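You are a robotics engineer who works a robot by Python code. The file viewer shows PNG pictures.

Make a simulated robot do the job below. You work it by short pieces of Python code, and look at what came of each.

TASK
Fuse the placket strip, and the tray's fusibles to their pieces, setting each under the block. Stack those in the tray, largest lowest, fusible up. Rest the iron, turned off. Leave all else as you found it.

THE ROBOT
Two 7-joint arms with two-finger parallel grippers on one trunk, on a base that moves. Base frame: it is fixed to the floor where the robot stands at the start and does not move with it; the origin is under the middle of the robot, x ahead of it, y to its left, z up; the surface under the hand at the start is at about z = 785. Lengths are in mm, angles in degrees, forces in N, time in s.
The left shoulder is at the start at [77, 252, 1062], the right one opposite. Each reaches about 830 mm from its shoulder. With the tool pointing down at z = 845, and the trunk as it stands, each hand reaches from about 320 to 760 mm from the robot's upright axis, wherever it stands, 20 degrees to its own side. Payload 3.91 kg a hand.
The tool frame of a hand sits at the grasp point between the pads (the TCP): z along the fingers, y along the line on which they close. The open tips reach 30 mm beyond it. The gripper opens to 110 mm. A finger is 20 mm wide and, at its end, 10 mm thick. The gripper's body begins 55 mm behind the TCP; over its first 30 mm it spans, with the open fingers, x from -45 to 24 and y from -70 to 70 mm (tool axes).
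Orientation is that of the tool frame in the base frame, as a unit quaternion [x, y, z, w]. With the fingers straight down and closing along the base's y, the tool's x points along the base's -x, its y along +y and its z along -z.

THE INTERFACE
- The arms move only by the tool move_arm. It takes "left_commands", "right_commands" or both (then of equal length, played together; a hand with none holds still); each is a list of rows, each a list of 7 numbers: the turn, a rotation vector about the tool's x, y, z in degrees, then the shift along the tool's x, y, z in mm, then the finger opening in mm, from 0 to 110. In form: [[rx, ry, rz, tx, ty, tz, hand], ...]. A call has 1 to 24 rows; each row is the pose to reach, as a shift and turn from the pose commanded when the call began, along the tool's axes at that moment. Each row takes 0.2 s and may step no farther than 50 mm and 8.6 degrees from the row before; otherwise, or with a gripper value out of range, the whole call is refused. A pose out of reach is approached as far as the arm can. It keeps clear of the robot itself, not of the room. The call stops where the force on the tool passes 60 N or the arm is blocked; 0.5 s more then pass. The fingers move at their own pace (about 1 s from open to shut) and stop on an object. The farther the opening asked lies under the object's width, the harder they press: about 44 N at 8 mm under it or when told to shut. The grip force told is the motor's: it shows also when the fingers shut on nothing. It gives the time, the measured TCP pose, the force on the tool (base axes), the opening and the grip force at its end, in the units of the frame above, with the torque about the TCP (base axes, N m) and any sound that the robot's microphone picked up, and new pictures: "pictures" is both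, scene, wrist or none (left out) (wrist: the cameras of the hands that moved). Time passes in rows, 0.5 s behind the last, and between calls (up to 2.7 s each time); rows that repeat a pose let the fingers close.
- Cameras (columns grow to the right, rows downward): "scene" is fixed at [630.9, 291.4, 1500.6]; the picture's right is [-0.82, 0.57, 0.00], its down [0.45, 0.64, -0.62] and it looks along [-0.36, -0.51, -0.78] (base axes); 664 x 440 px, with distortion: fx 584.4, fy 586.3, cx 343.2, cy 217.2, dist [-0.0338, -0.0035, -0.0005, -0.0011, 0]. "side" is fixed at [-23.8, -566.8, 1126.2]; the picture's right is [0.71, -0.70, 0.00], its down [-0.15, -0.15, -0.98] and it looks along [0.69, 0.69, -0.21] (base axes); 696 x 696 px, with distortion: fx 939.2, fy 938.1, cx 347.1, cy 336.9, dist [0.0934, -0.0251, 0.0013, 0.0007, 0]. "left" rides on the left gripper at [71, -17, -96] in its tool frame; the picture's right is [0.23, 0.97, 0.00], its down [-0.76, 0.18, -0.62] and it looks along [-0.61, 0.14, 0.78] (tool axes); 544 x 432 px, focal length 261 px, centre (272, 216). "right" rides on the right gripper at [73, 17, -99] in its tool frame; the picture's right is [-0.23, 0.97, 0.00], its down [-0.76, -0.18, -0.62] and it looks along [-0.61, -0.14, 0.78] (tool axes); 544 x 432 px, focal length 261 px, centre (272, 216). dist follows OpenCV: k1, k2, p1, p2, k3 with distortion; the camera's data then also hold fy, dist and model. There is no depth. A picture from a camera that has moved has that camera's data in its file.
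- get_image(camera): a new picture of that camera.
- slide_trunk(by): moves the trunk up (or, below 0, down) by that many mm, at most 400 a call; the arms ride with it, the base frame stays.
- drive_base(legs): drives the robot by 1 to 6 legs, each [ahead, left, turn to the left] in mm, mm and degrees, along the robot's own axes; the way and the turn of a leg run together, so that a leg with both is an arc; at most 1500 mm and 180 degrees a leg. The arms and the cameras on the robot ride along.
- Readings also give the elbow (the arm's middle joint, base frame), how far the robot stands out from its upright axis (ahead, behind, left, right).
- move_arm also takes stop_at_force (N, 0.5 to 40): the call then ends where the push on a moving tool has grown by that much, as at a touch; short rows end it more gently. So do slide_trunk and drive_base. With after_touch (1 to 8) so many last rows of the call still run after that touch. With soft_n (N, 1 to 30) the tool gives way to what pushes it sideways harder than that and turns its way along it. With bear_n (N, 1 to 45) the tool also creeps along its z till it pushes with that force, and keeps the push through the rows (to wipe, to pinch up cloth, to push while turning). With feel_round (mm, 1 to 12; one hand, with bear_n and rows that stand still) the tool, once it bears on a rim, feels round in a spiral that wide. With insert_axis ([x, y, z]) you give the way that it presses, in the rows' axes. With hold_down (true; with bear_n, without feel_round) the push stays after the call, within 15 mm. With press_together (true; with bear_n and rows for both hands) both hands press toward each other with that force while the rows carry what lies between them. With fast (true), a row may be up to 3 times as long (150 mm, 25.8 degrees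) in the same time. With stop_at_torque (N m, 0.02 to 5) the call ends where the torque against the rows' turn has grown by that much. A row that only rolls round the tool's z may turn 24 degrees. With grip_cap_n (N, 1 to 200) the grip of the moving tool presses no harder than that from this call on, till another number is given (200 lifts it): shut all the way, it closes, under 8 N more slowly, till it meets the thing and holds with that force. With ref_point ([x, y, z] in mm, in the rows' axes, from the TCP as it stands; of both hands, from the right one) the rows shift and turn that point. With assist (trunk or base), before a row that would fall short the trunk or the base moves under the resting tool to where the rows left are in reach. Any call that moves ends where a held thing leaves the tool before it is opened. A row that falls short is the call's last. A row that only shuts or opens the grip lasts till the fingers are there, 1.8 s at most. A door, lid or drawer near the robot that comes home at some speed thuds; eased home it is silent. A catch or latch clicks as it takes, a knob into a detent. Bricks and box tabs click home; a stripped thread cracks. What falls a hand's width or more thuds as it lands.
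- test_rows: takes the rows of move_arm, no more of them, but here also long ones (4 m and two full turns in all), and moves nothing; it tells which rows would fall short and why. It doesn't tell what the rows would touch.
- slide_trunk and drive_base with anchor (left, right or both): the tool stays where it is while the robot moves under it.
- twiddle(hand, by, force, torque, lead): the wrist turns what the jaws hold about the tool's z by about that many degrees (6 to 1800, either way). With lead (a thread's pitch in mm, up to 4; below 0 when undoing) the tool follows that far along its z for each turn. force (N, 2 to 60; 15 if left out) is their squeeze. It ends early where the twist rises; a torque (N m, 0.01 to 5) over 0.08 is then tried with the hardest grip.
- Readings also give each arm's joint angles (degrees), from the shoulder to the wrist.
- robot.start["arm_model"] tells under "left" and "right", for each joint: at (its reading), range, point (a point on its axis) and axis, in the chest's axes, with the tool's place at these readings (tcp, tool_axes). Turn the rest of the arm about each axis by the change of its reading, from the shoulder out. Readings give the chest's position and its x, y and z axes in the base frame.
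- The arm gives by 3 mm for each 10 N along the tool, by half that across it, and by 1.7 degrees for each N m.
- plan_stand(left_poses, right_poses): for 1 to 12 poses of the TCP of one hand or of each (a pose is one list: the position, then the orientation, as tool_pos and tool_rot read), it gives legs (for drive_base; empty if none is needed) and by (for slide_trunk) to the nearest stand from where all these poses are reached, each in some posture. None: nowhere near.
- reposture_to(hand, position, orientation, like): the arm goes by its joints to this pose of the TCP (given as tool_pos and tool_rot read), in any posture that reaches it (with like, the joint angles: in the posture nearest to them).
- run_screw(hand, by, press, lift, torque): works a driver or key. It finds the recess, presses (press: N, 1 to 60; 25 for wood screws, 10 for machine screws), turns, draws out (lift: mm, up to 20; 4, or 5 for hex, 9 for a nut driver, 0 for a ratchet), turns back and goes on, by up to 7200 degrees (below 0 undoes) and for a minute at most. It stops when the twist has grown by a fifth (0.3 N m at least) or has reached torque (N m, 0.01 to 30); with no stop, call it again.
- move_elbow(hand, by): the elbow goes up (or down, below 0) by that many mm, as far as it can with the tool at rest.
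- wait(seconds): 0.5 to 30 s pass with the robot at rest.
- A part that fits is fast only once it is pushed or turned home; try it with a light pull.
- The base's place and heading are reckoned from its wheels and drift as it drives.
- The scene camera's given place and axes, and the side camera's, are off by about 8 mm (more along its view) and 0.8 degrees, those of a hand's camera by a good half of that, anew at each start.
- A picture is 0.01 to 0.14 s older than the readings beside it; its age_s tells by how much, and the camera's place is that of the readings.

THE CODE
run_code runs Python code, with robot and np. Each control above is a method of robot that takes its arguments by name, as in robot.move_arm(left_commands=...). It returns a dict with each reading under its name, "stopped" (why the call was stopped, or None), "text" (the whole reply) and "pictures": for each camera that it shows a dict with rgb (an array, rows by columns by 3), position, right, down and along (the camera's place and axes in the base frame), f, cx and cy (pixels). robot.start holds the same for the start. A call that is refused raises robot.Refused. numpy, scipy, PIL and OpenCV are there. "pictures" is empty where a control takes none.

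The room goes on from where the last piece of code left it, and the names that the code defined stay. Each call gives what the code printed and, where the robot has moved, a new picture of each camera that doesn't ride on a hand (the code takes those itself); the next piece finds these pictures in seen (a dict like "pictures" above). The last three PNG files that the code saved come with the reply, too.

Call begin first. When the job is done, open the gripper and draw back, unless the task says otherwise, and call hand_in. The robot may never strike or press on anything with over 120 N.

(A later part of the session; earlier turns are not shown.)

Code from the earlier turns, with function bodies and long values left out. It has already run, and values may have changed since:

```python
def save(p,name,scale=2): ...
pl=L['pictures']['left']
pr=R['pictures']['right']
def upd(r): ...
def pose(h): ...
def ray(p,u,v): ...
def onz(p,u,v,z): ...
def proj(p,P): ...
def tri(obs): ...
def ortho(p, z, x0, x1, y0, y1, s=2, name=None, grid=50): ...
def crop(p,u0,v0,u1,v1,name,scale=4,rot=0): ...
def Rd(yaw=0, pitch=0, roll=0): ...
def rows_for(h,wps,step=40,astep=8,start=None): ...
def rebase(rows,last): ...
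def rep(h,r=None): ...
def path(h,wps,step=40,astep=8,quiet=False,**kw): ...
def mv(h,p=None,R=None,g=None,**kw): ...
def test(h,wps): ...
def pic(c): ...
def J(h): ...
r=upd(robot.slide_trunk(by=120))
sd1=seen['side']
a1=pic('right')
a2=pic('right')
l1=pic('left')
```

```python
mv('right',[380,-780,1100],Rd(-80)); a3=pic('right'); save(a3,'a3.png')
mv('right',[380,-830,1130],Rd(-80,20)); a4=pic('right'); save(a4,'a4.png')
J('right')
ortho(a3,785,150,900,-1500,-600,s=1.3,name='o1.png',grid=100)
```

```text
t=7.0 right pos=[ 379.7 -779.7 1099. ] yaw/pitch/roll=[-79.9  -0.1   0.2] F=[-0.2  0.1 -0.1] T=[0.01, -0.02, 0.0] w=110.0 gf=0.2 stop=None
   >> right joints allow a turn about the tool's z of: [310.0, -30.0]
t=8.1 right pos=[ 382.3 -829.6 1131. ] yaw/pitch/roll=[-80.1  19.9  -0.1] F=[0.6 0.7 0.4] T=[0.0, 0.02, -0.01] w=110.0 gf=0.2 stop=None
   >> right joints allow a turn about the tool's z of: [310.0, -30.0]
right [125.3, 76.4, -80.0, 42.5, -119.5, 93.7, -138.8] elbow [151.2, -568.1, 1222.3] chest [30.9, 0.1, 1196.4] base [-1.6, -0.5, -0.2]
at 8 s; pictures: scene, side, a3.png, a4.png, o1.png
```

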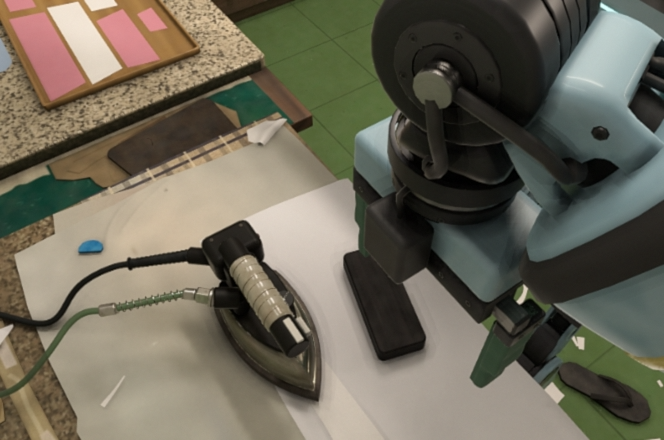

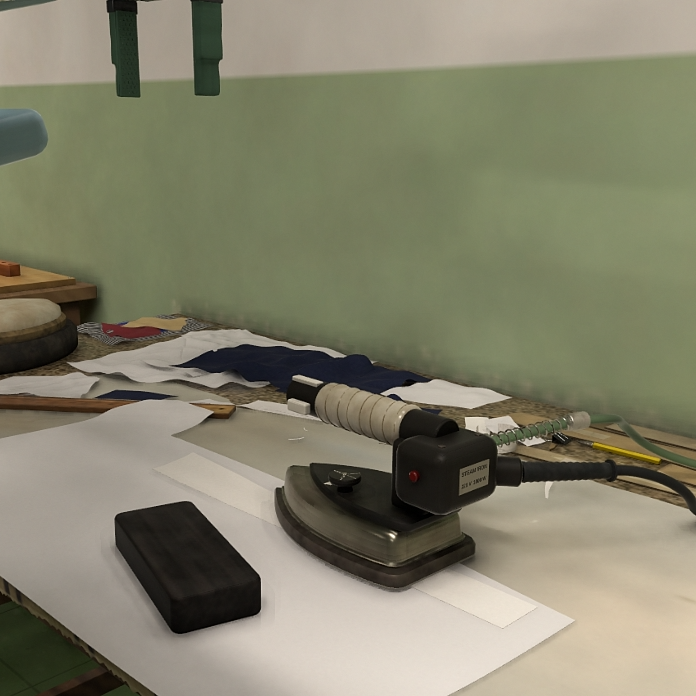

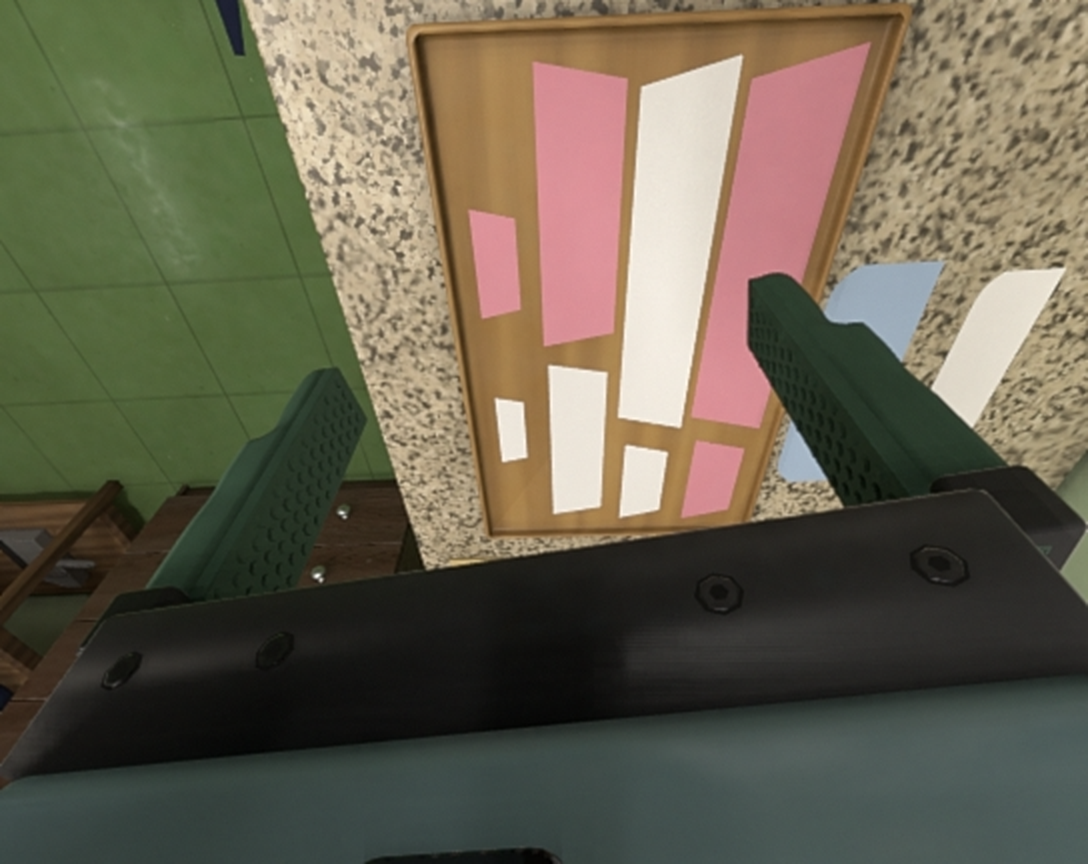

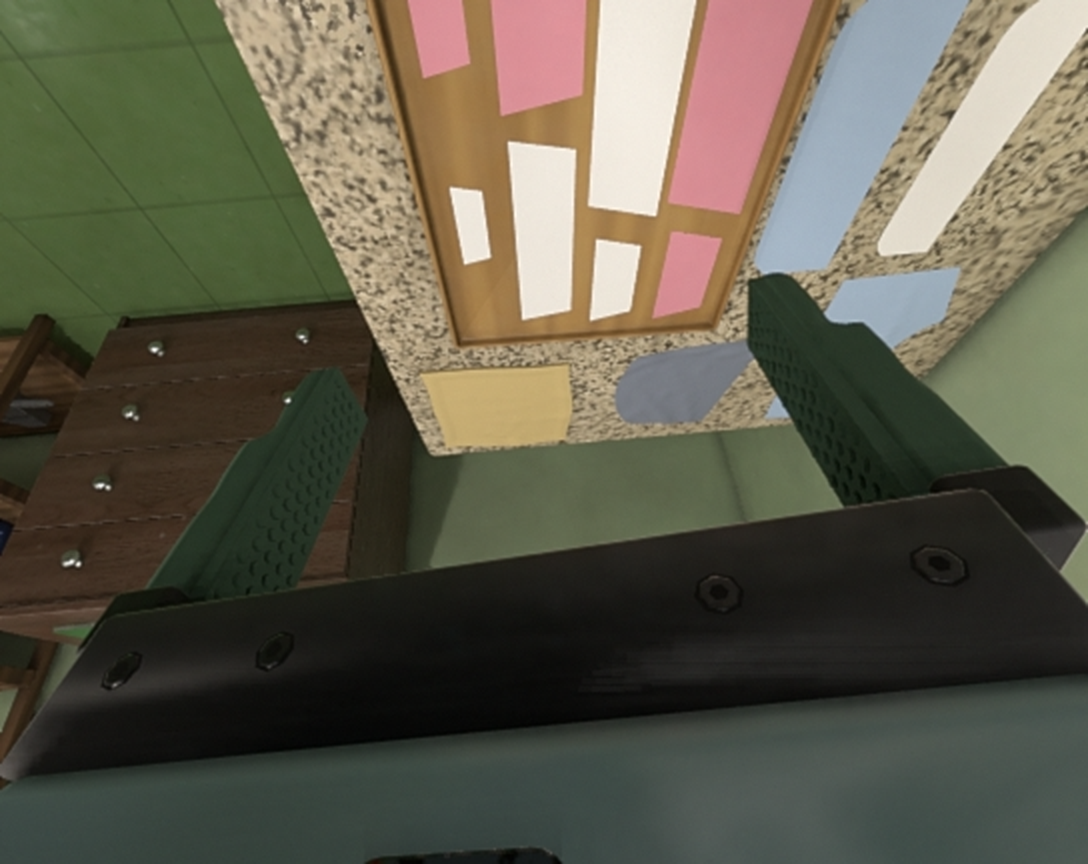

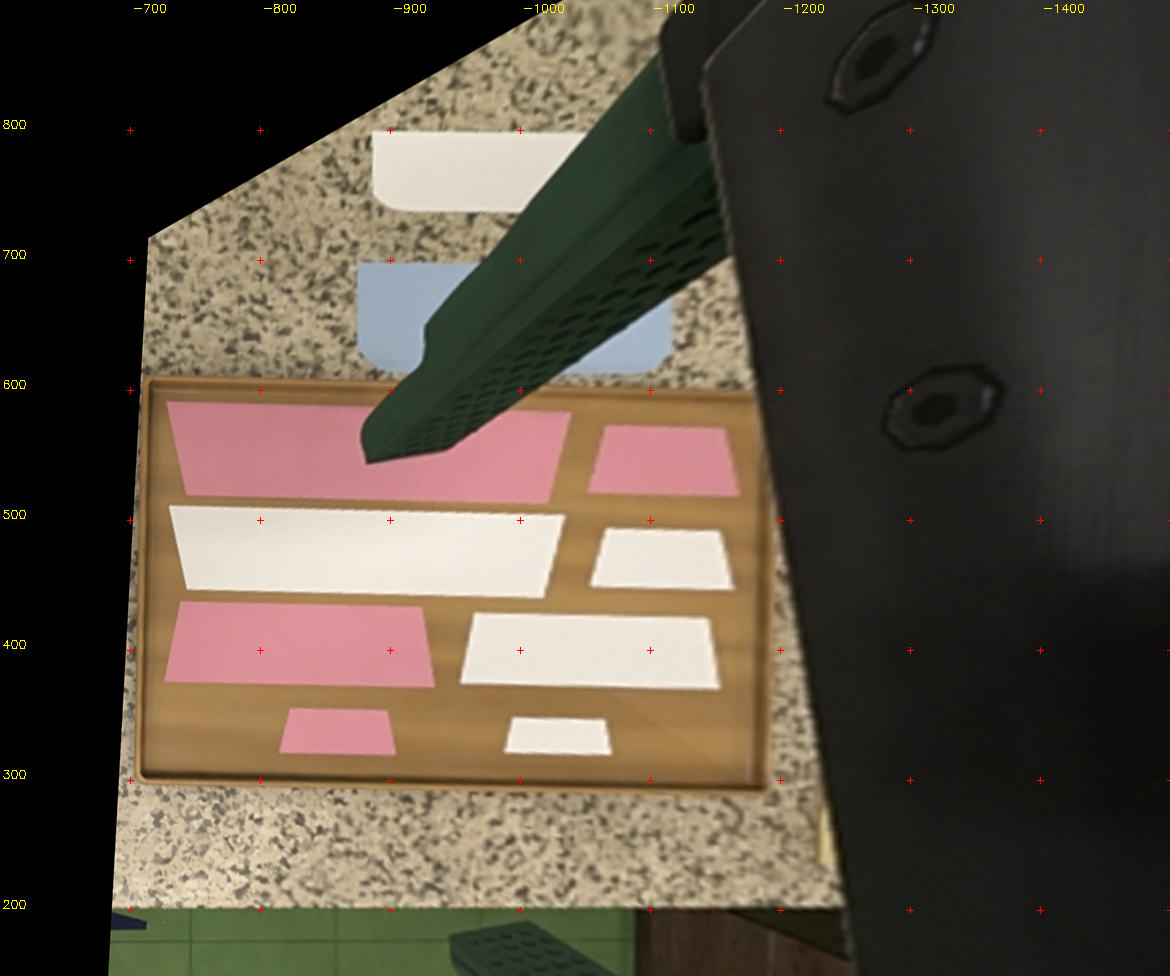

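```python
mv('right',[480,-600,1150],Rd(-30,30)); a5=pic('right'); save(a5,'a5.png')
mv('right',[560,-350,1200],Rd(0,45)); a6=pic('right'); save(a6,'a6.png')
mv('left',[560,300,1200],Rd(10,45)); a7=pic('left'); save(a7,'a7.png')
J('right')
```

```text
t=9.9 right pos=[ 480.4 -600.  1148.4] yaw/pitch/roll=[-30.   29.9  -0.2] F=[0.3 0.  0.1] T=[-0.01, 0.01, 0.0] w=110.0 gf=0.0 stop=None
   >> right joints allow a turn about the tool's z of: [310.0, -30.0]
t=11.9 right pos=[ 557.9 -349.7 1199.7] yaw/pitch/roll=[ 0.2 44.9  0. ] F=[-0.3 -0.9 -0.2] T=[0.0, -0.01, 0.0] w=110.0 gf=0.0 stop=None
   >> right joints allow a turn about the tool's z of: [310.0, -40.0]
t=13.6 left pos=[ 560.6  299.1 1199.3] yaw/pitch/roll=[ 9.7 45.2 -0.1] F=[-0.1 -0.6 -0.6] T=[-0.01, -0.01, -0.02] w=109.9 gf=0.2 stop=None
   >> left joints allow a turn about the tool's z of: [240.0, -110.0]
right [117.1, 65.4, -73.1, 110.8, -110.8, 78.4, -135.1] elbow [206.8, -544.0, 1223.6] chest [27.2, -0.9, 1199.8] base [-1.6, -0.5, -0.2]
at 14 s; pictures: scene, side, a5.png, a6.png, a7.png
```

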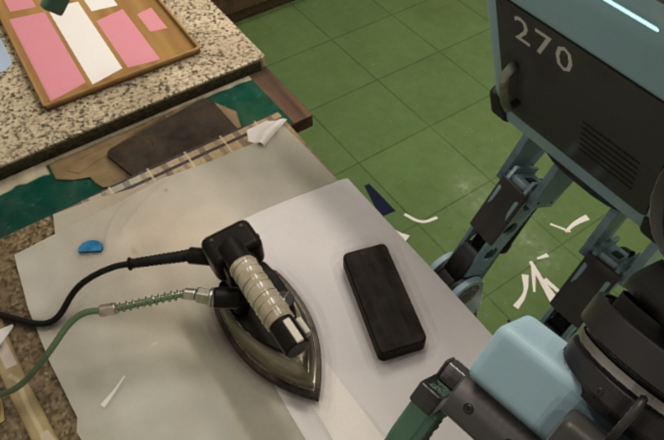

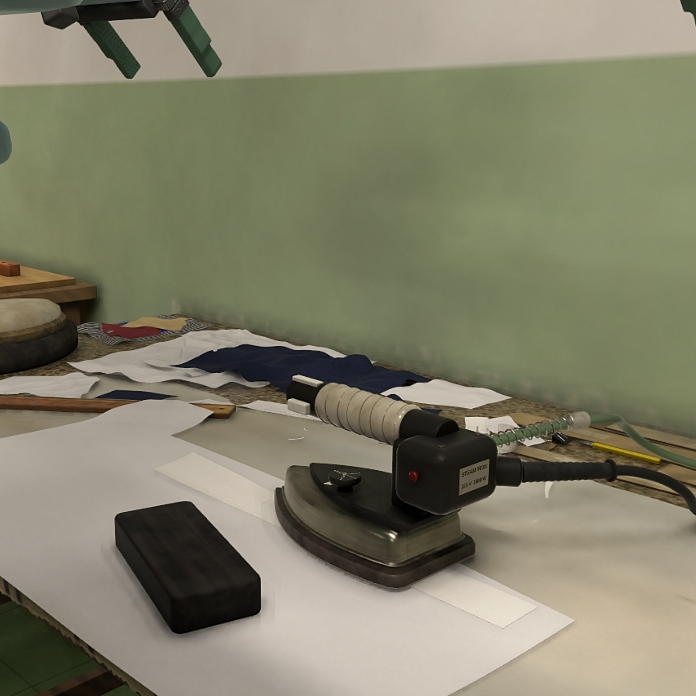

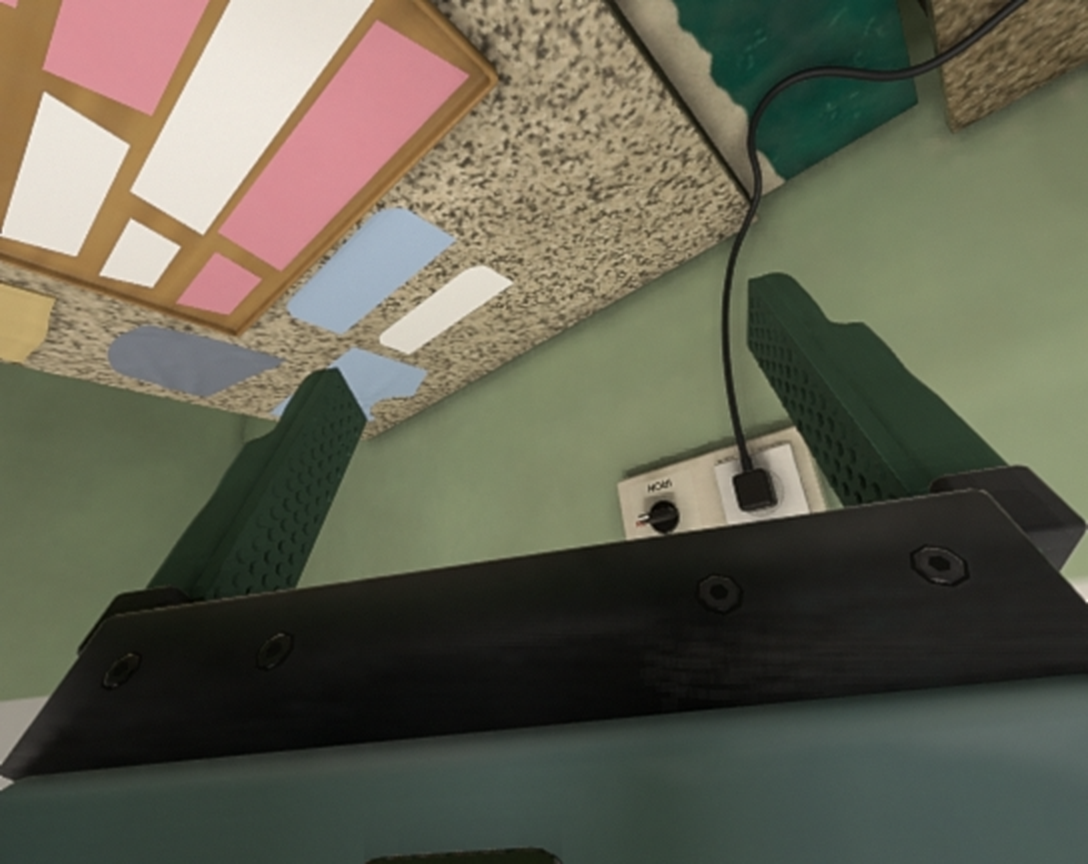

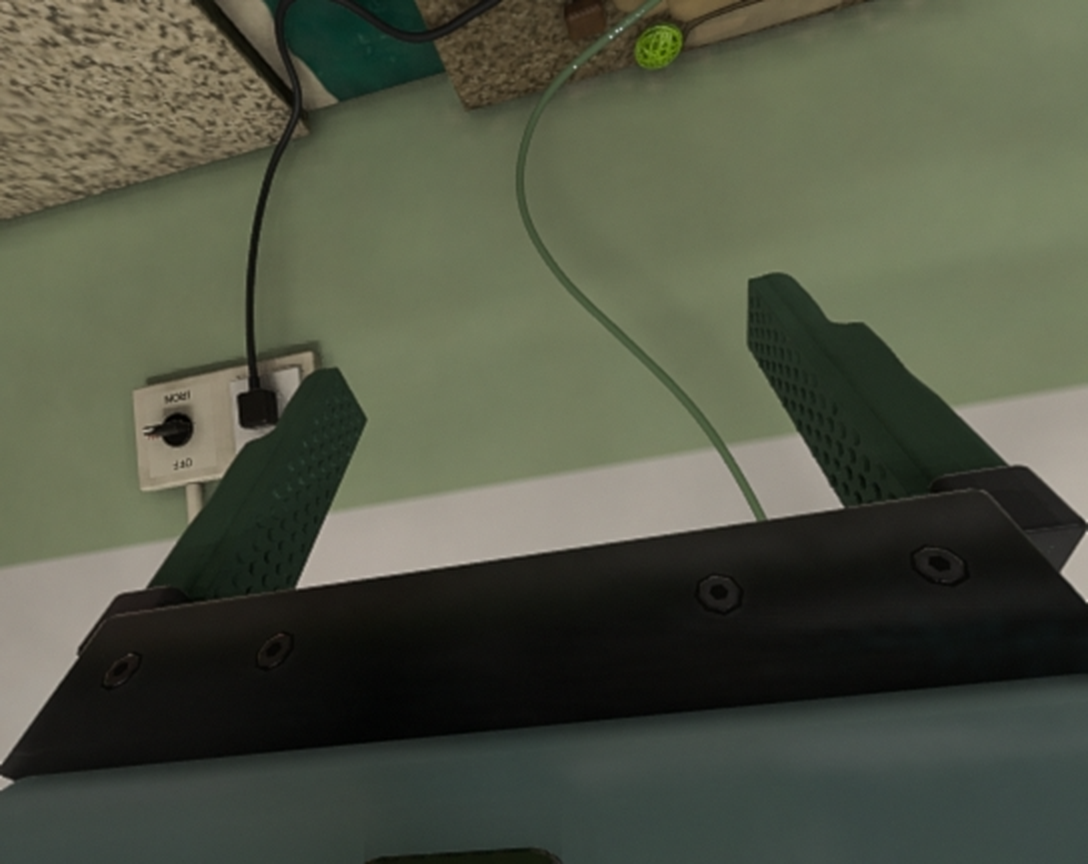

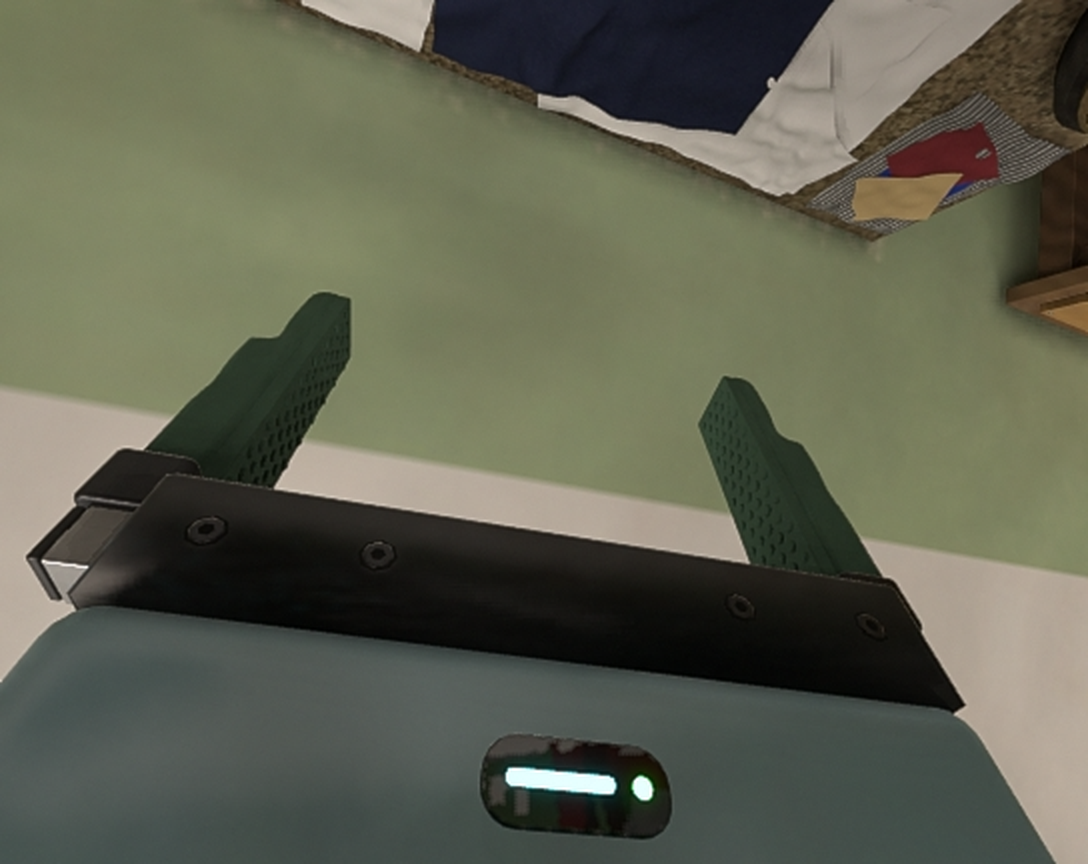

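```python
X,e=tri([(a5,663/2,517/2),(a6,177/2,429/2)]); print(X,e)
mv('right',[700,-500,1200],Rd(-15,50)); a8=pic('right'); crop(a8,140,60,420,280,'a8.png',4,180)
mv('right',[600,-300,1300],Rd(0,85)); a9=pic('right'); crop(a9,0,0,544,320,'a9.png',2,180)
mv('left',[560,300,1300],Rd(30,80)); a10=pic('left'); crop(a10,0,0,544,320,'a10.png',2,180)
```

```text
[ 945.9 -814.6 1075.3] [0.3 0.3]
t=15.2 right pos=[ 701.3 -501.4 1200.7] yaw/pitch/roll=[-14.7  50.   -0.2] F=[0.1 0.1 0.4] T=[-0.05, -0.01, -0.01] w=110.0 gf=0.1 stop=None
   >> right joints allow a turn about the tool's z of: [350.0, -20.0]
t=17.1 right pos=[ 597.4 -297.2 1300.9] yaw/pitch/roll=[-1.1 85.5  0.9] F=[ 0.2  0.2 -0.3] T=[-0.03, 0.01, 0.01] w=110.0 gf=0.1 stop=None
   >> right joints allow a turn about the tool's z of: [330.0, -90.0]
t=18.7 left pos=[ 557.8  299.8 1299.2] yaw/pitch/roll=[32.6 80.  -2.5] F=[-0.2 -0.5  0. ] T=[-0.03, -0.01, 0.01] w=109.9 gf=0.0 stop=None
   >> left joints allow a turn about the tool's z of: [280.0, -170.0]
at 19 s; pictures: scene, side, a8.png, a9.png, a10.png
```

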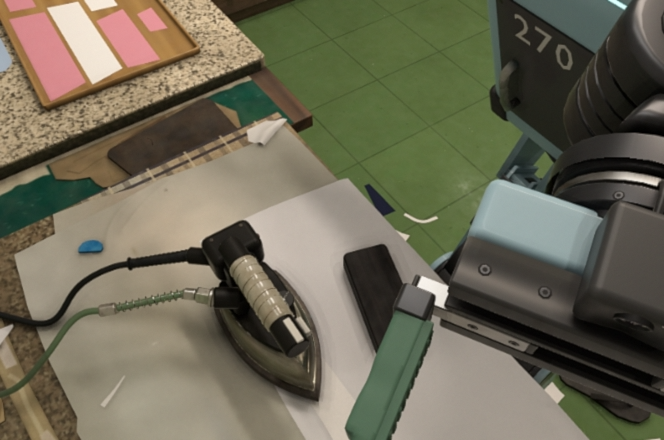

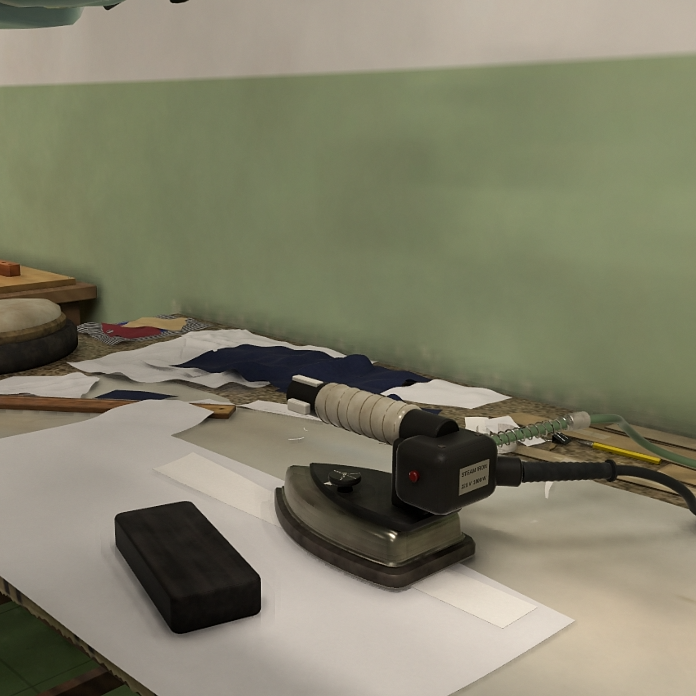

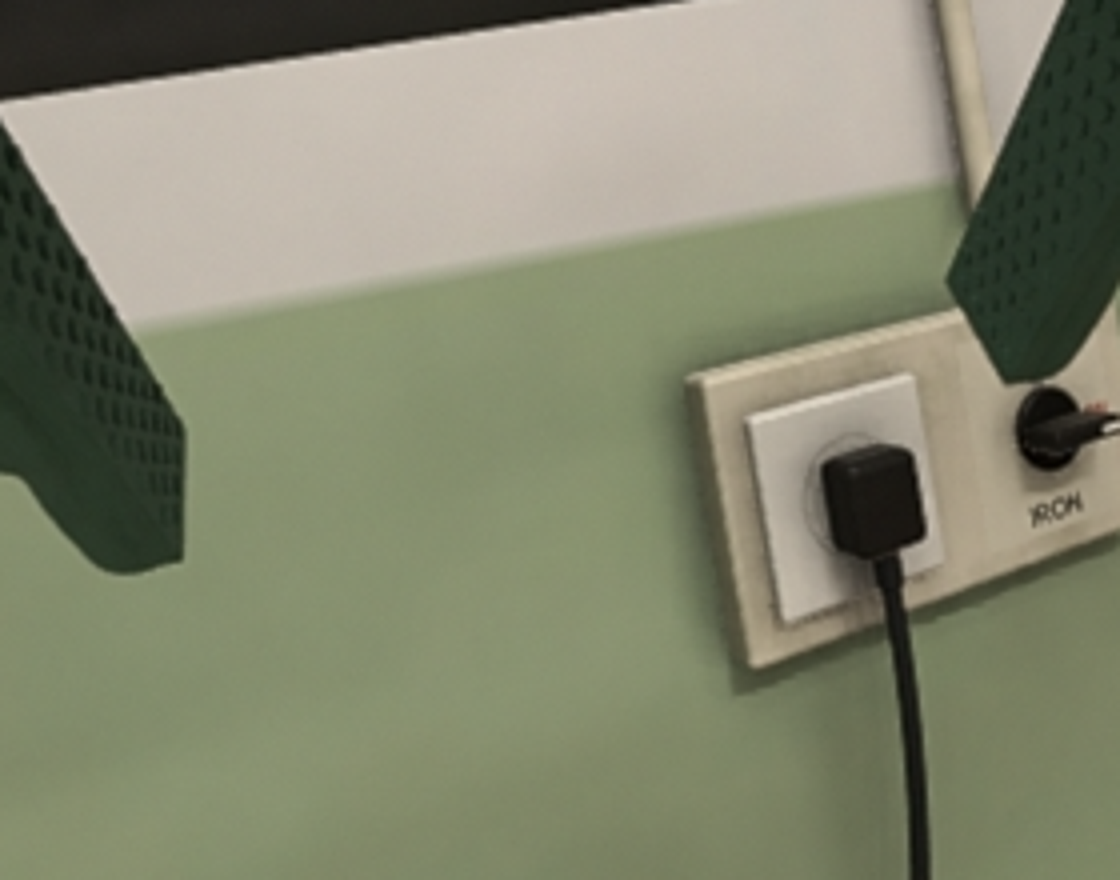

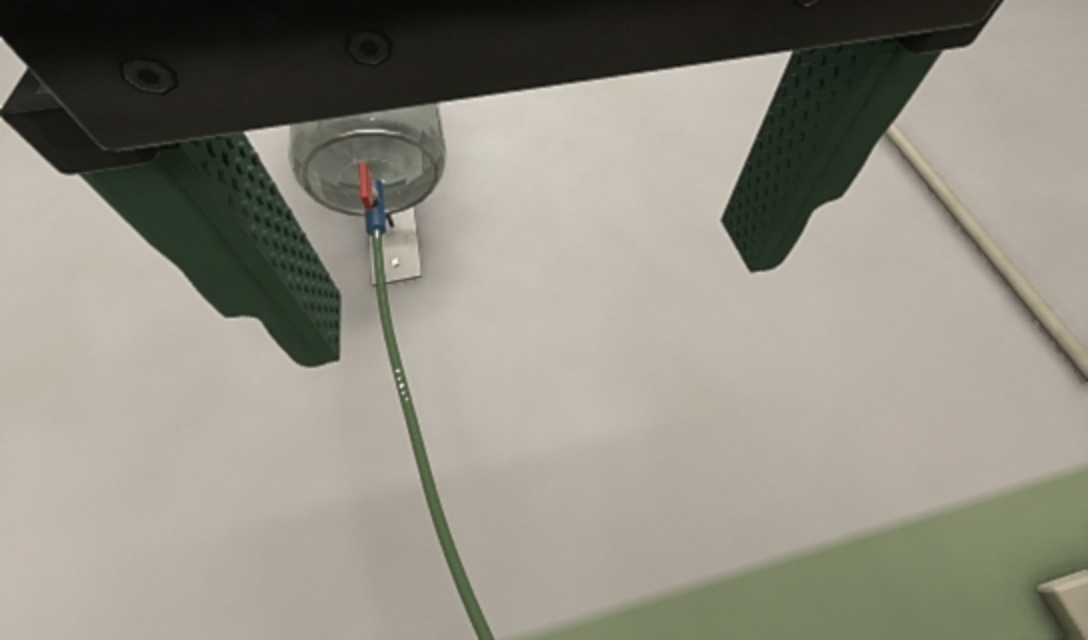

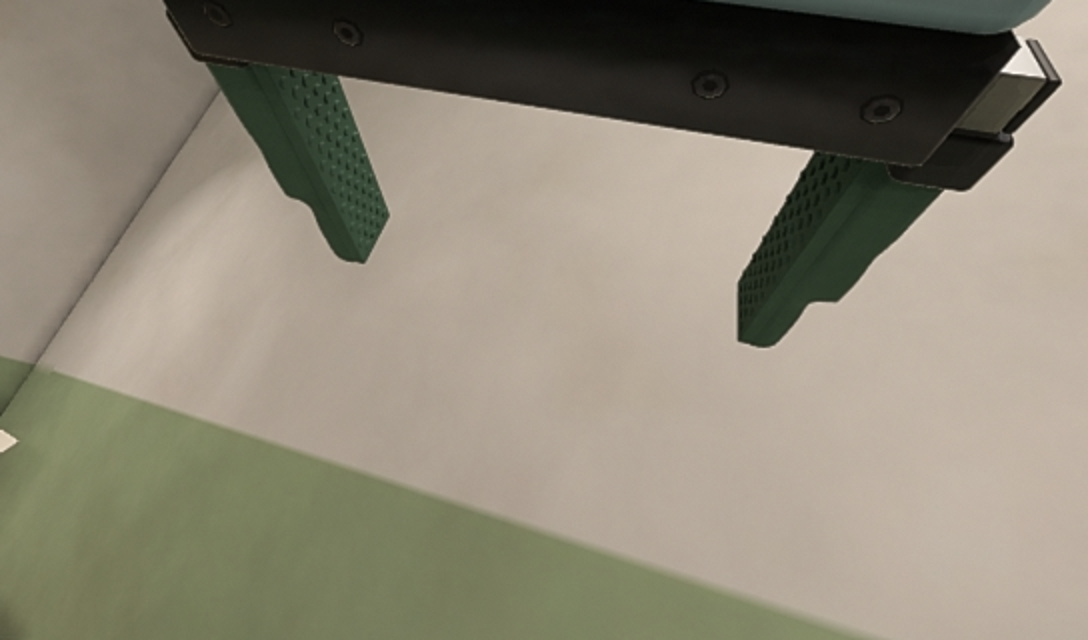

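```python
mv('left',[430,330,1130],Rd(0,0))
mv('right',[450,-250,1120],Rd(0,0))
D,e=tri([(pl,130/2,117/2),(pr,866/2,173/2),(l1,237/2,93/2)]); print('dial',D,e)
print('side',tri([(sd1,344,476),(pr,866/2,173/2)]))
mv('right',[470,-60,1010],Rd(0,-10)); b1=pic('right'); save(b1,'b1.png')
J('right')
```

```text
t=21.4 left pos=[ 431.5  330.8 1131.6] yaw/pitch/roll=[ 0.  -0.  -0.1] F=[0.2 0.3 0.7] T=[0.0, 0.0, 0.01] w=109.9 gf=0.1 stop=None
   >> left joints allow a turn about the tool's z of: [220.0, -120.0]
t=24.1 right pos=[ 450.4 -250.5 1119.6] yaw/pitch/roll=[0.  0.1 0. ] F=[-0.2 -0.5 -0.1] T=[-0.02, 0.0, 0.03] w=110.0 gf=0.1 stop=None
   >> right joints allow a turn about the tool's z of: [290.0, -50.0]
dial [487.4 -52.9 841.2] [4.  8.5 4.5]
side (array([471.2, -63.6, 862.3]), array([0.3, 0.3]))
t=25.8 right pos=[ 469.6  -59.4 1010.7] yaw/pitch/roll=[ -0.2 -10.3   0.1] F=[-0.3  0.   0.4] T=[-0.03, -0.03, -0.01] w=110.0 gf=0.1 stop=None
   >> right joints allow a turn about the tool's z of: [310.0, -60.0]
right [107.2, 19.9, -84.8, 89.9, -83.3, 97.4, -109.1] elbow [369.2, -336.1, 1180.5] chest [27.0, -1.1, 1199.4] base [-1.6, -0.5, -0.2]
at 26 s; pictures: scene, side, b1.png
```

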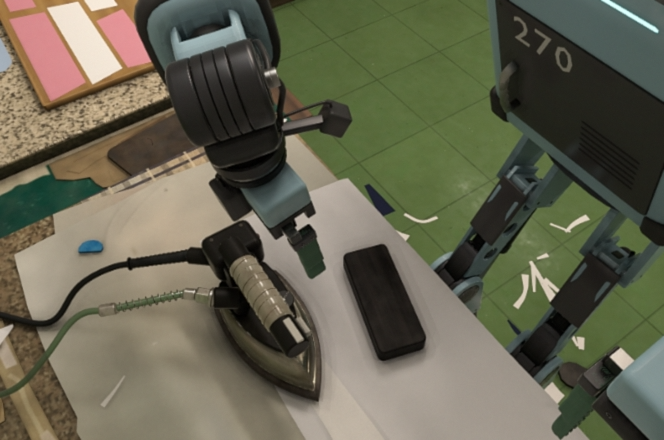

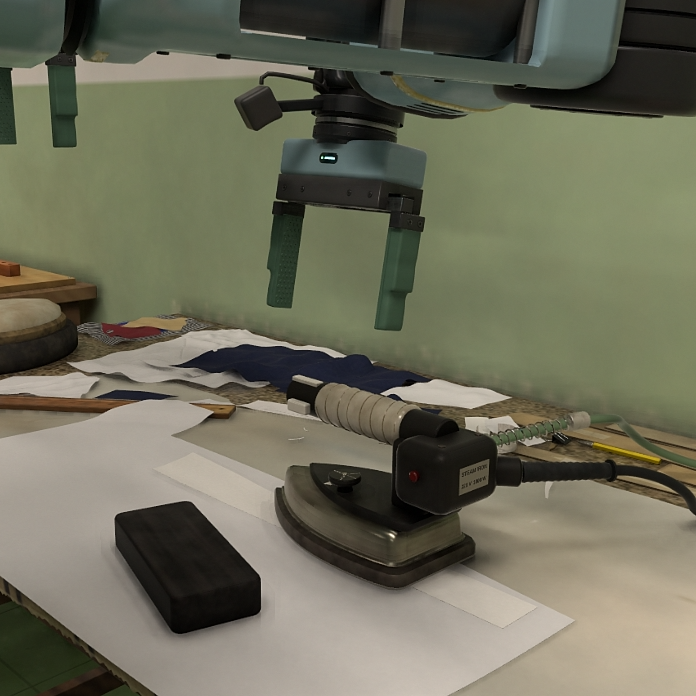

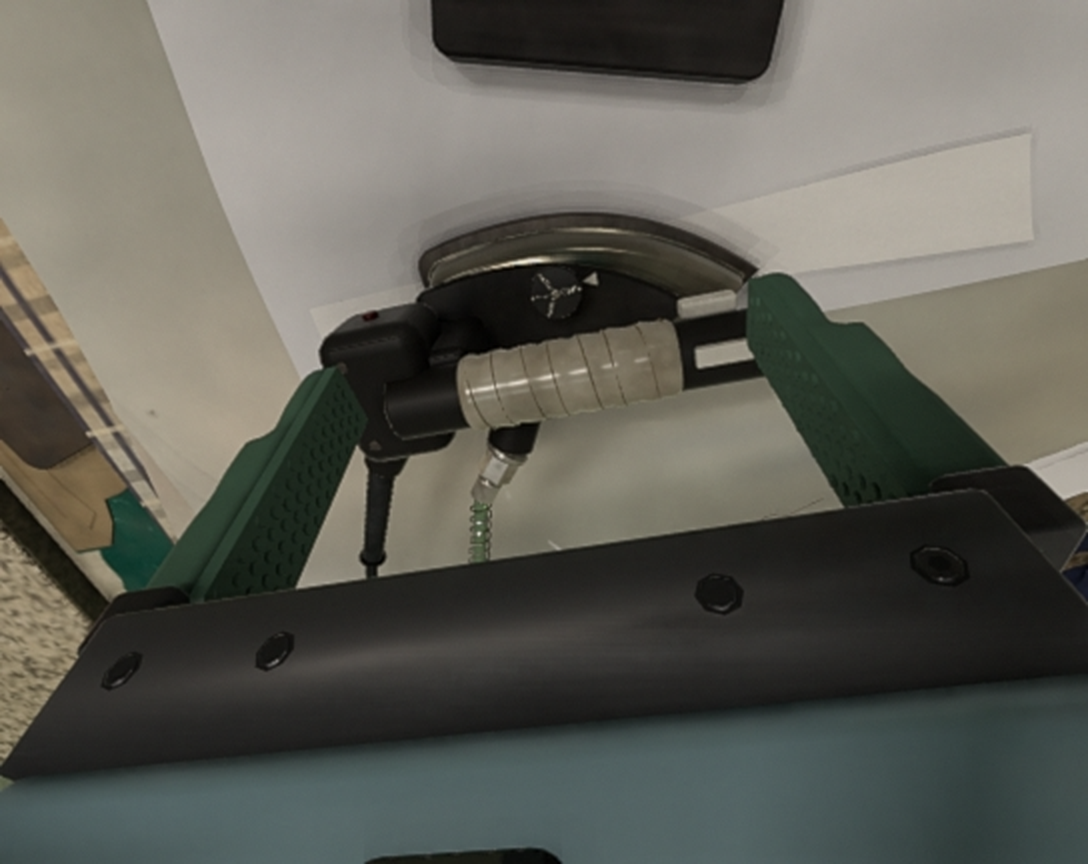

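```python
print('dial',tri([(b1,556/2,293/2),(pr,866/2,173/2)]))
print('tri mark',tri([(b1,592/2,279/2),(pr,896/2,157/2)]))
print('screw',tri([(b1,377/2,446/2),(pr,683/2,342/2)]))
print('lamp',tri([(b1,370/2,316/2),(pr,694/2,201/2)]), tri([(b1,370/2,316/2),(sd1,414,476)]))
print('btn side',tri([(b1,680/2,303/2),(pr,1042/2,187/2)]))
print('btn top',tri([(b1,697/2,355/2),(pr,1072/2,240/2)]))
print('strip corner',tri([(b1,311/2,309/2),(pr,532/2,198/2)]))
print('nose',tri([(b1,756/2,270/2),(pr,1031/2,150/2)]))
crop(sd1,250,350,550,610,'c1.png',4)
crop(b1,240,110,320,180,'c2.png',10)
```

```text
dial (array([474.6, -61.3, 857. ]), array([1.3, 1.3]))
tri mark (array([474.2, -42.3, 845.5]), array([1.4, 1.4]))
screw (array([ 518.1, -159.9,  903.2]), array([0.9, 0.9]))
lamp (array([ 460.2, -147.2,  883.1]), array([1.1, 1.1])) (array([ 460.5, -145.8,  887.1]), array([0., 0.]))
btn side (array([483.2,  -7.3, 894.1]), array([0.1, 0.1]))
btn top (array([499. ,  -6.2, 916. ]), array([0.6, 0.6]))
strip corner (array([ 465.6, -224.5,  789.6]), array([1.2, 1.2]))
nose (array([499.3,  51.1, 806.5]), array([0.6, 0.6]))
at 26 s; pictures: c1.png, c2.png
```

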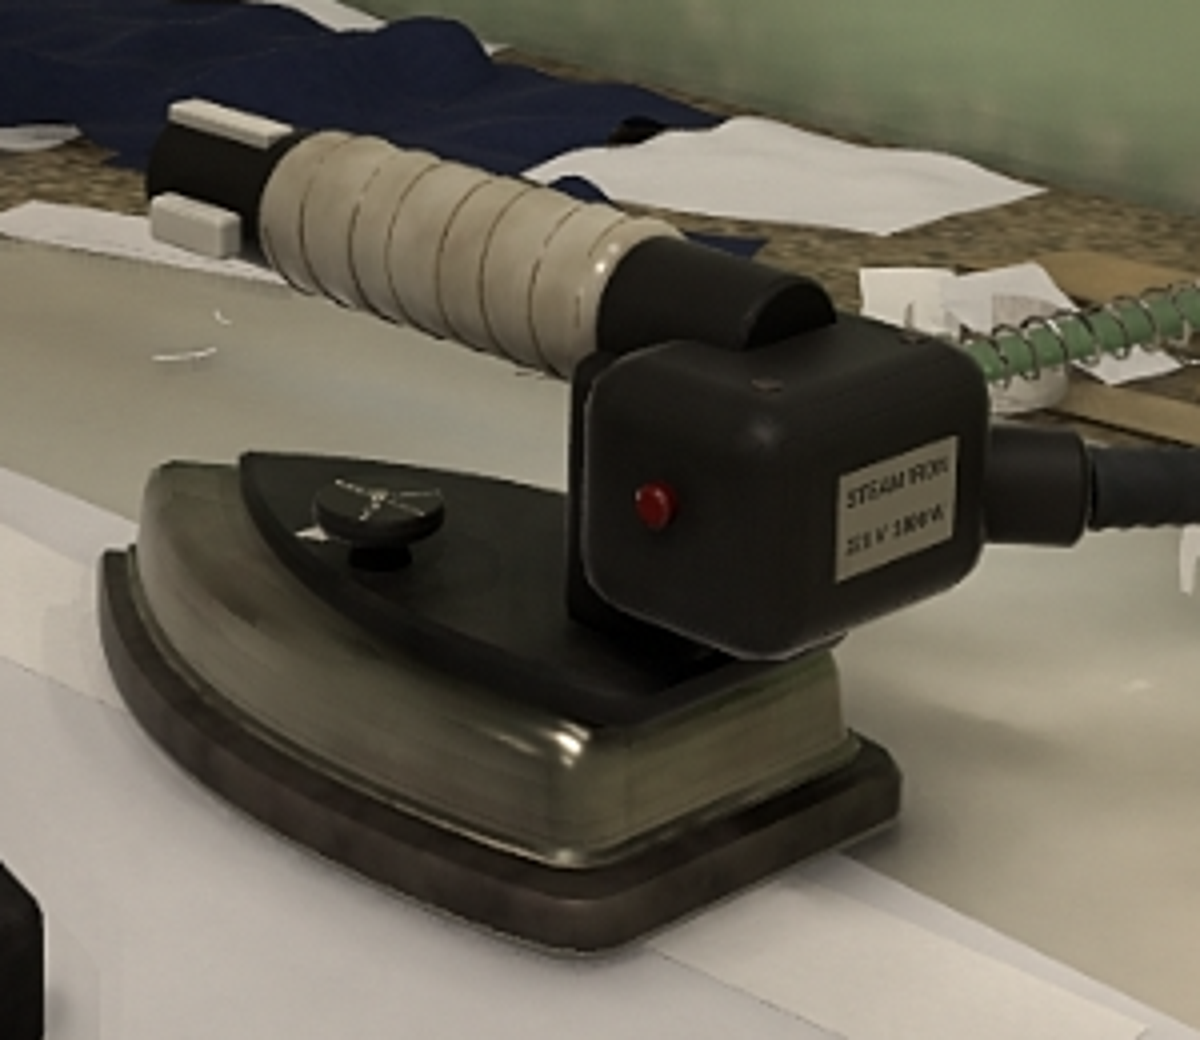

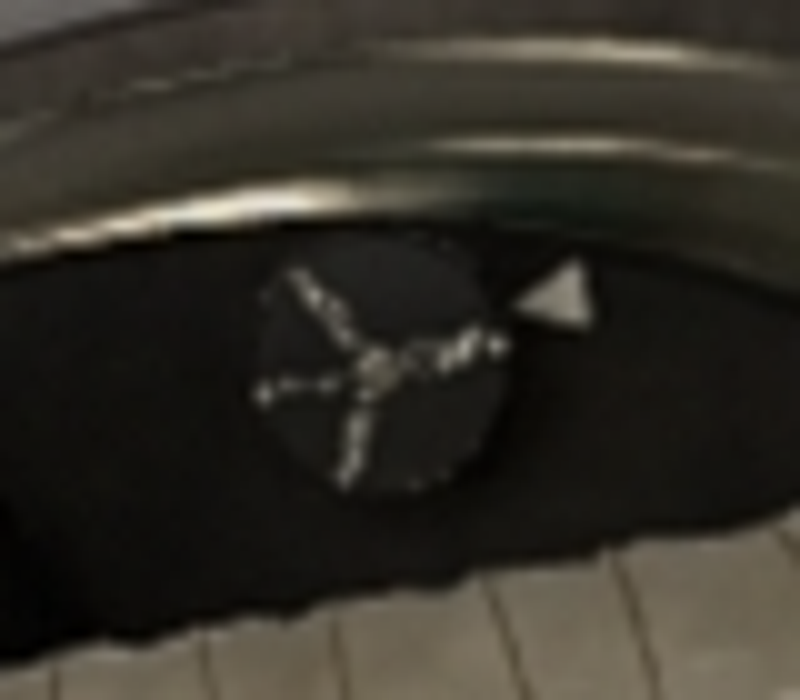

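```python
test('right',[([430,-110,1000],Rd(-90,0)),([435,-115,890],Rd(-90,0))])
test('right',[([430,-10,1000],Rd(90,0)),([435,-10,890],Rd(90,0))])
mv('right',[430,-110,1000],Rd(-90,0),0)
mv('right',[435,-115,890],stop_at_force=5)
b2=pic('right'); save(b2,'b2.png')
u,v=proj(b2,[474.6,-61.3,857])[0]; print(u,v)
ortho(b2,857,450,500,-90,-30,s=16,name='c2.png',grid=0)
J('right')
```

```text
every row is in reach
right hand would fall short: row 1, 2 (row 1: joint 7 at its end (1 is at the shoulder); short by 10.0 mm and 14.0 degrees; another posture of the arm reaches the last pose; with assist the robot looks for a place from which the rows are in reach)
t=28.6 right pos=[ 430.5 -112.4 1000. ] yaw/pitch/roll=[-90.2   0.2   0.1] F=[0.7 0.7 0. ] T=[0.01, -0.04, 0.0] w=0.0 gf=33.8 stop=None
   >> right joints allow a turn about the tool's z of: [180.0, -160.0]
t=33.4 right pos=[ 434.4 -113.2  888.1] yaw/pitch/roll=[-90.    0.2  -0.2] F=[-0.2 -0.5  0.9] T=[0.02, 0.0, -0.02] w=0.0 gf=34.0 stop=None
   >> right joints allow a turn about the tool's z of: [190.0, -160.0]
336.1104656228758 55.67286367050377
right [98.5, 31.6, -95.3, 107.3, -103.4, 82.3, -13.0] elbow [338.2, -403.1, 1125.2] chest [27.3, -1.1, 1198.7] base [-1.6, -0.5, -0.2]
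at 33 s; pictures: scene, side, b2.png, c2.png
```

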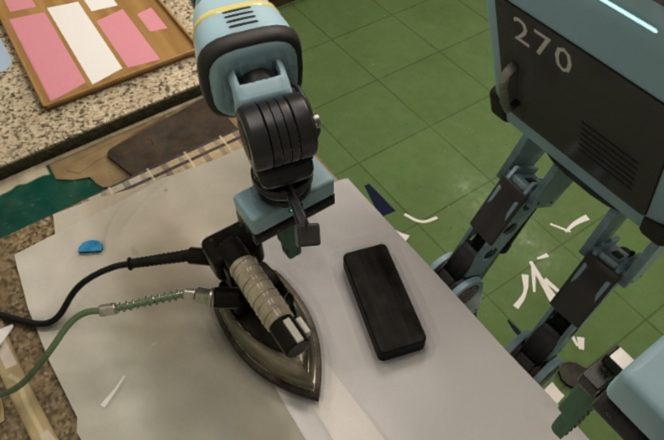

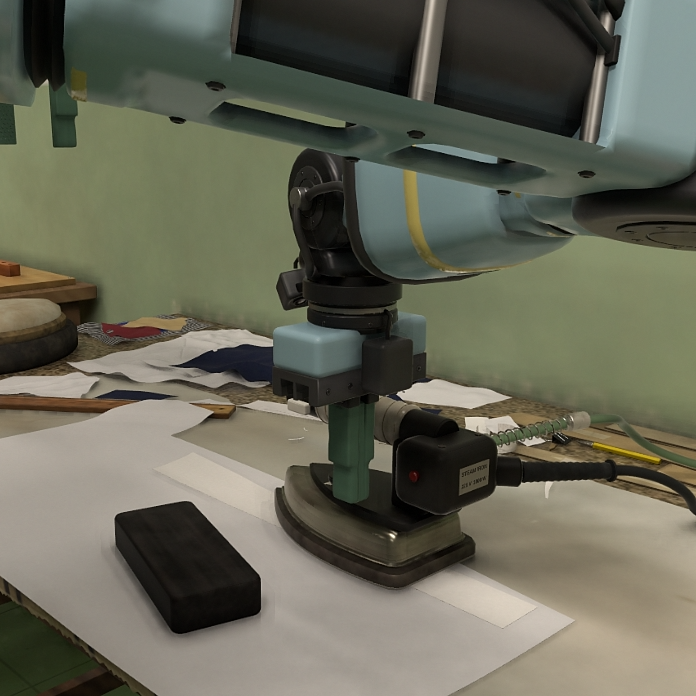

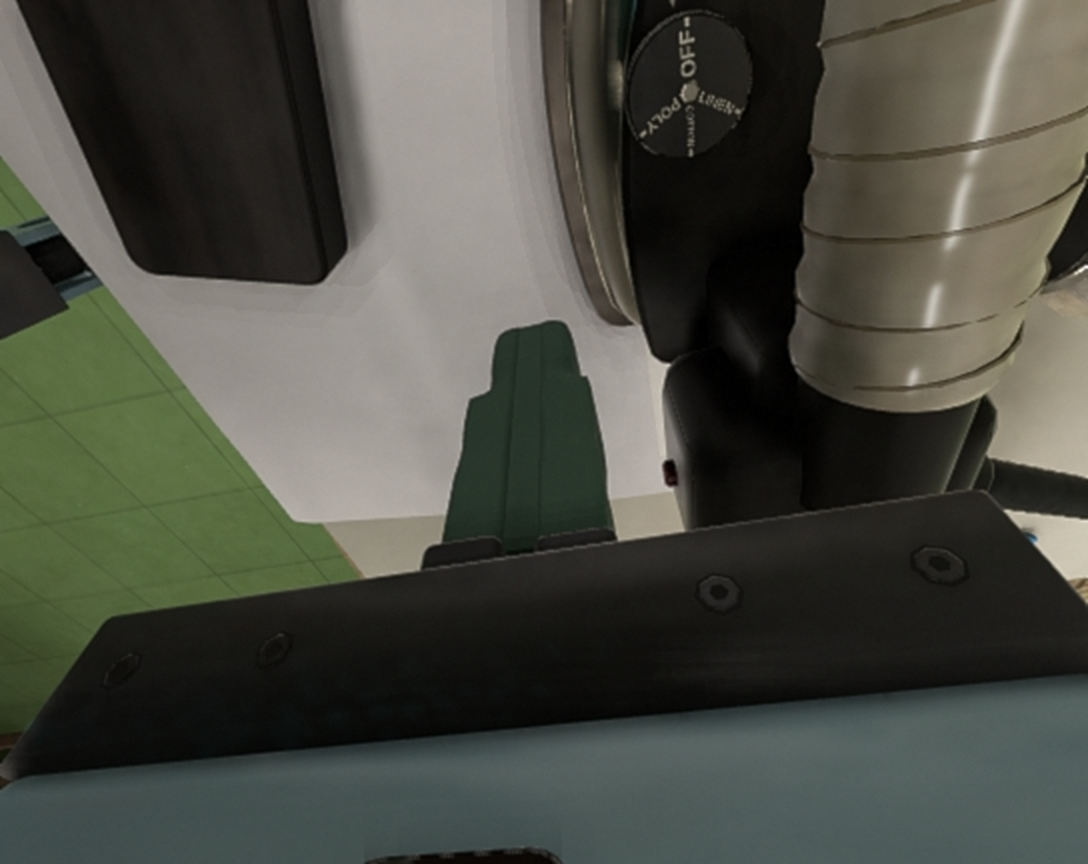

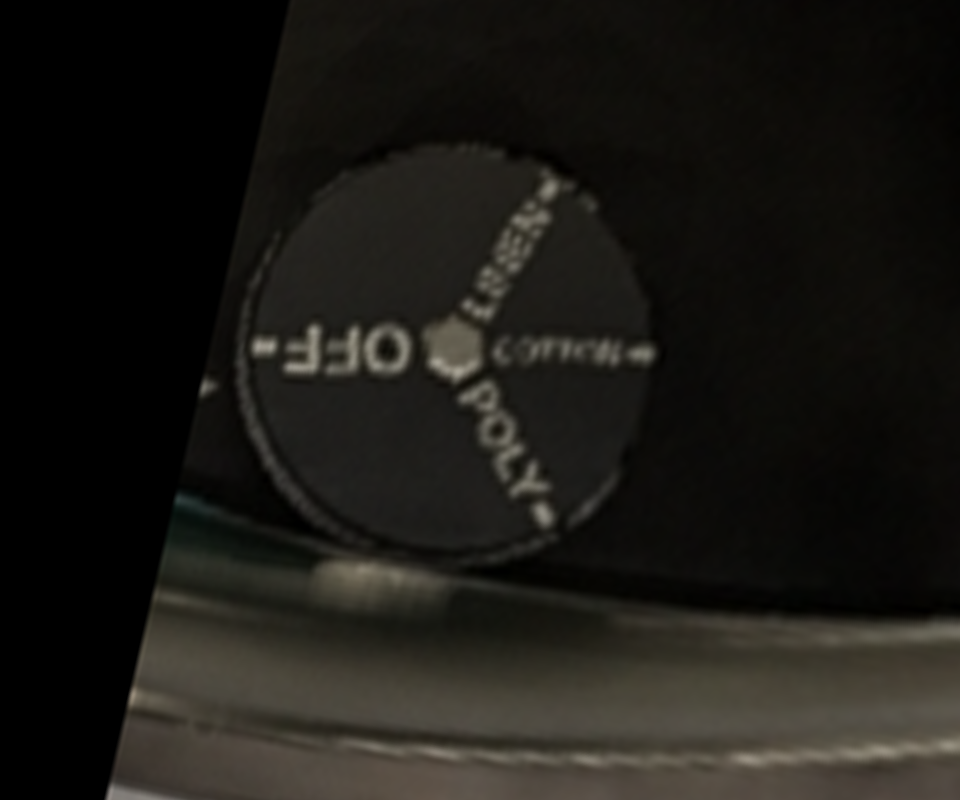

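```python
mv('right',[430,-113,1020]); mv('right',[450,-300,1100],Rd(0,0),110)
mv('left',[450,520,1180],Rd(50,15)); c1=pic('left'); crop(c1,0,0,544,320,'c1.png',2,180)
mv('left',[300,650,1250],Rd(85,40)); c2=pic('left'); crop(c2,0,0,544,320,'c2.png',2,180)
mv('left',[100,680,1250],Rd(130,45)); c3=pic('left'); crop(c3,0,0,544,320,'c3.png',2,180)
J('left')
```

```text
t=34.7 right pos=[ 429.  -113.8 1021.5] yaw/pitch/roll=[-90.    0.1  -0.1] F=[ 0.3 -0.2 -0.8] T=[-0.01, 0.03, -0.01] w=0.0 gf=34.1 stop=None
   >> right joints allow a turn about the tool's z of: [180.0, -160.0]
t=37.4 right pos=[ 450.  -300.7 1099.2] yaw/pitch/roll=[ 0.2 -0.1  0. ] F=[-0.3 -0.5 -0.1] T=[0.01, -0.01, 0.0] w=109.9 gf=0.1 stop=None
   >> right joints allow a turn about the tool's z of: [300.0, -40.0]
t=39.4 left pos=[ 451.4  519.2 1179.6] yaw/pitch/roll=[49.9 14.9  0.3] F=[-0.3 -0.8  0.5] T=[0.04, -0.01, -0.03] w=109.9 gf=0.0 stop=None
   >> left joints allow a turn about the tool's z of: [240.0, -100.0]
t=41.2 left pos=[ 381.2  583.1 1213.5] yaw/pitch/roll=[65.6 27.   2.5] F=[-0.2  0.5  0.3] T=[0.0, 0.01, -0.01] w=109.9 gf=0.0 stop=None
   >> left hand out of reach, approached as far as the arm can: row 3 (row 3: joint 1, 6 at its end (1 is at the shoulder); short by 5.0 mm and 1.0 degrees) | left joints allow a turn about the tool's z of: [240.0, -90.0]
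t=41.9 left pos=[ 375.3  583.8 1213.3] yaw/pitch/roll=[66.5 27.4  2.6] F=[ 0.4 -0.1 -0.4] T=[-0.01, 0.0, -0.01] w=109.9 gf=0.1 stop=None
   >> left hand out of reach, approached as far as the arm can: row 1 (row 1: joint 1, 6 at its end (1 is at the shoulder); short by 28.0 mm and 6.0 degrees) | left joints allow a turn about the tool's z of: [240.0, -90.0]
left [159.9, 85.2, -111.8, 106.2, 72.1, -115.5, 76.7] elbow [85.8, 581.6, 1241.1] chest [23.7, -0.8, 1209.3] base [-1.6, -0.5, -0.2]
at 42 s; pictures: scene, side, c1.png, c2.png, c3.png
```

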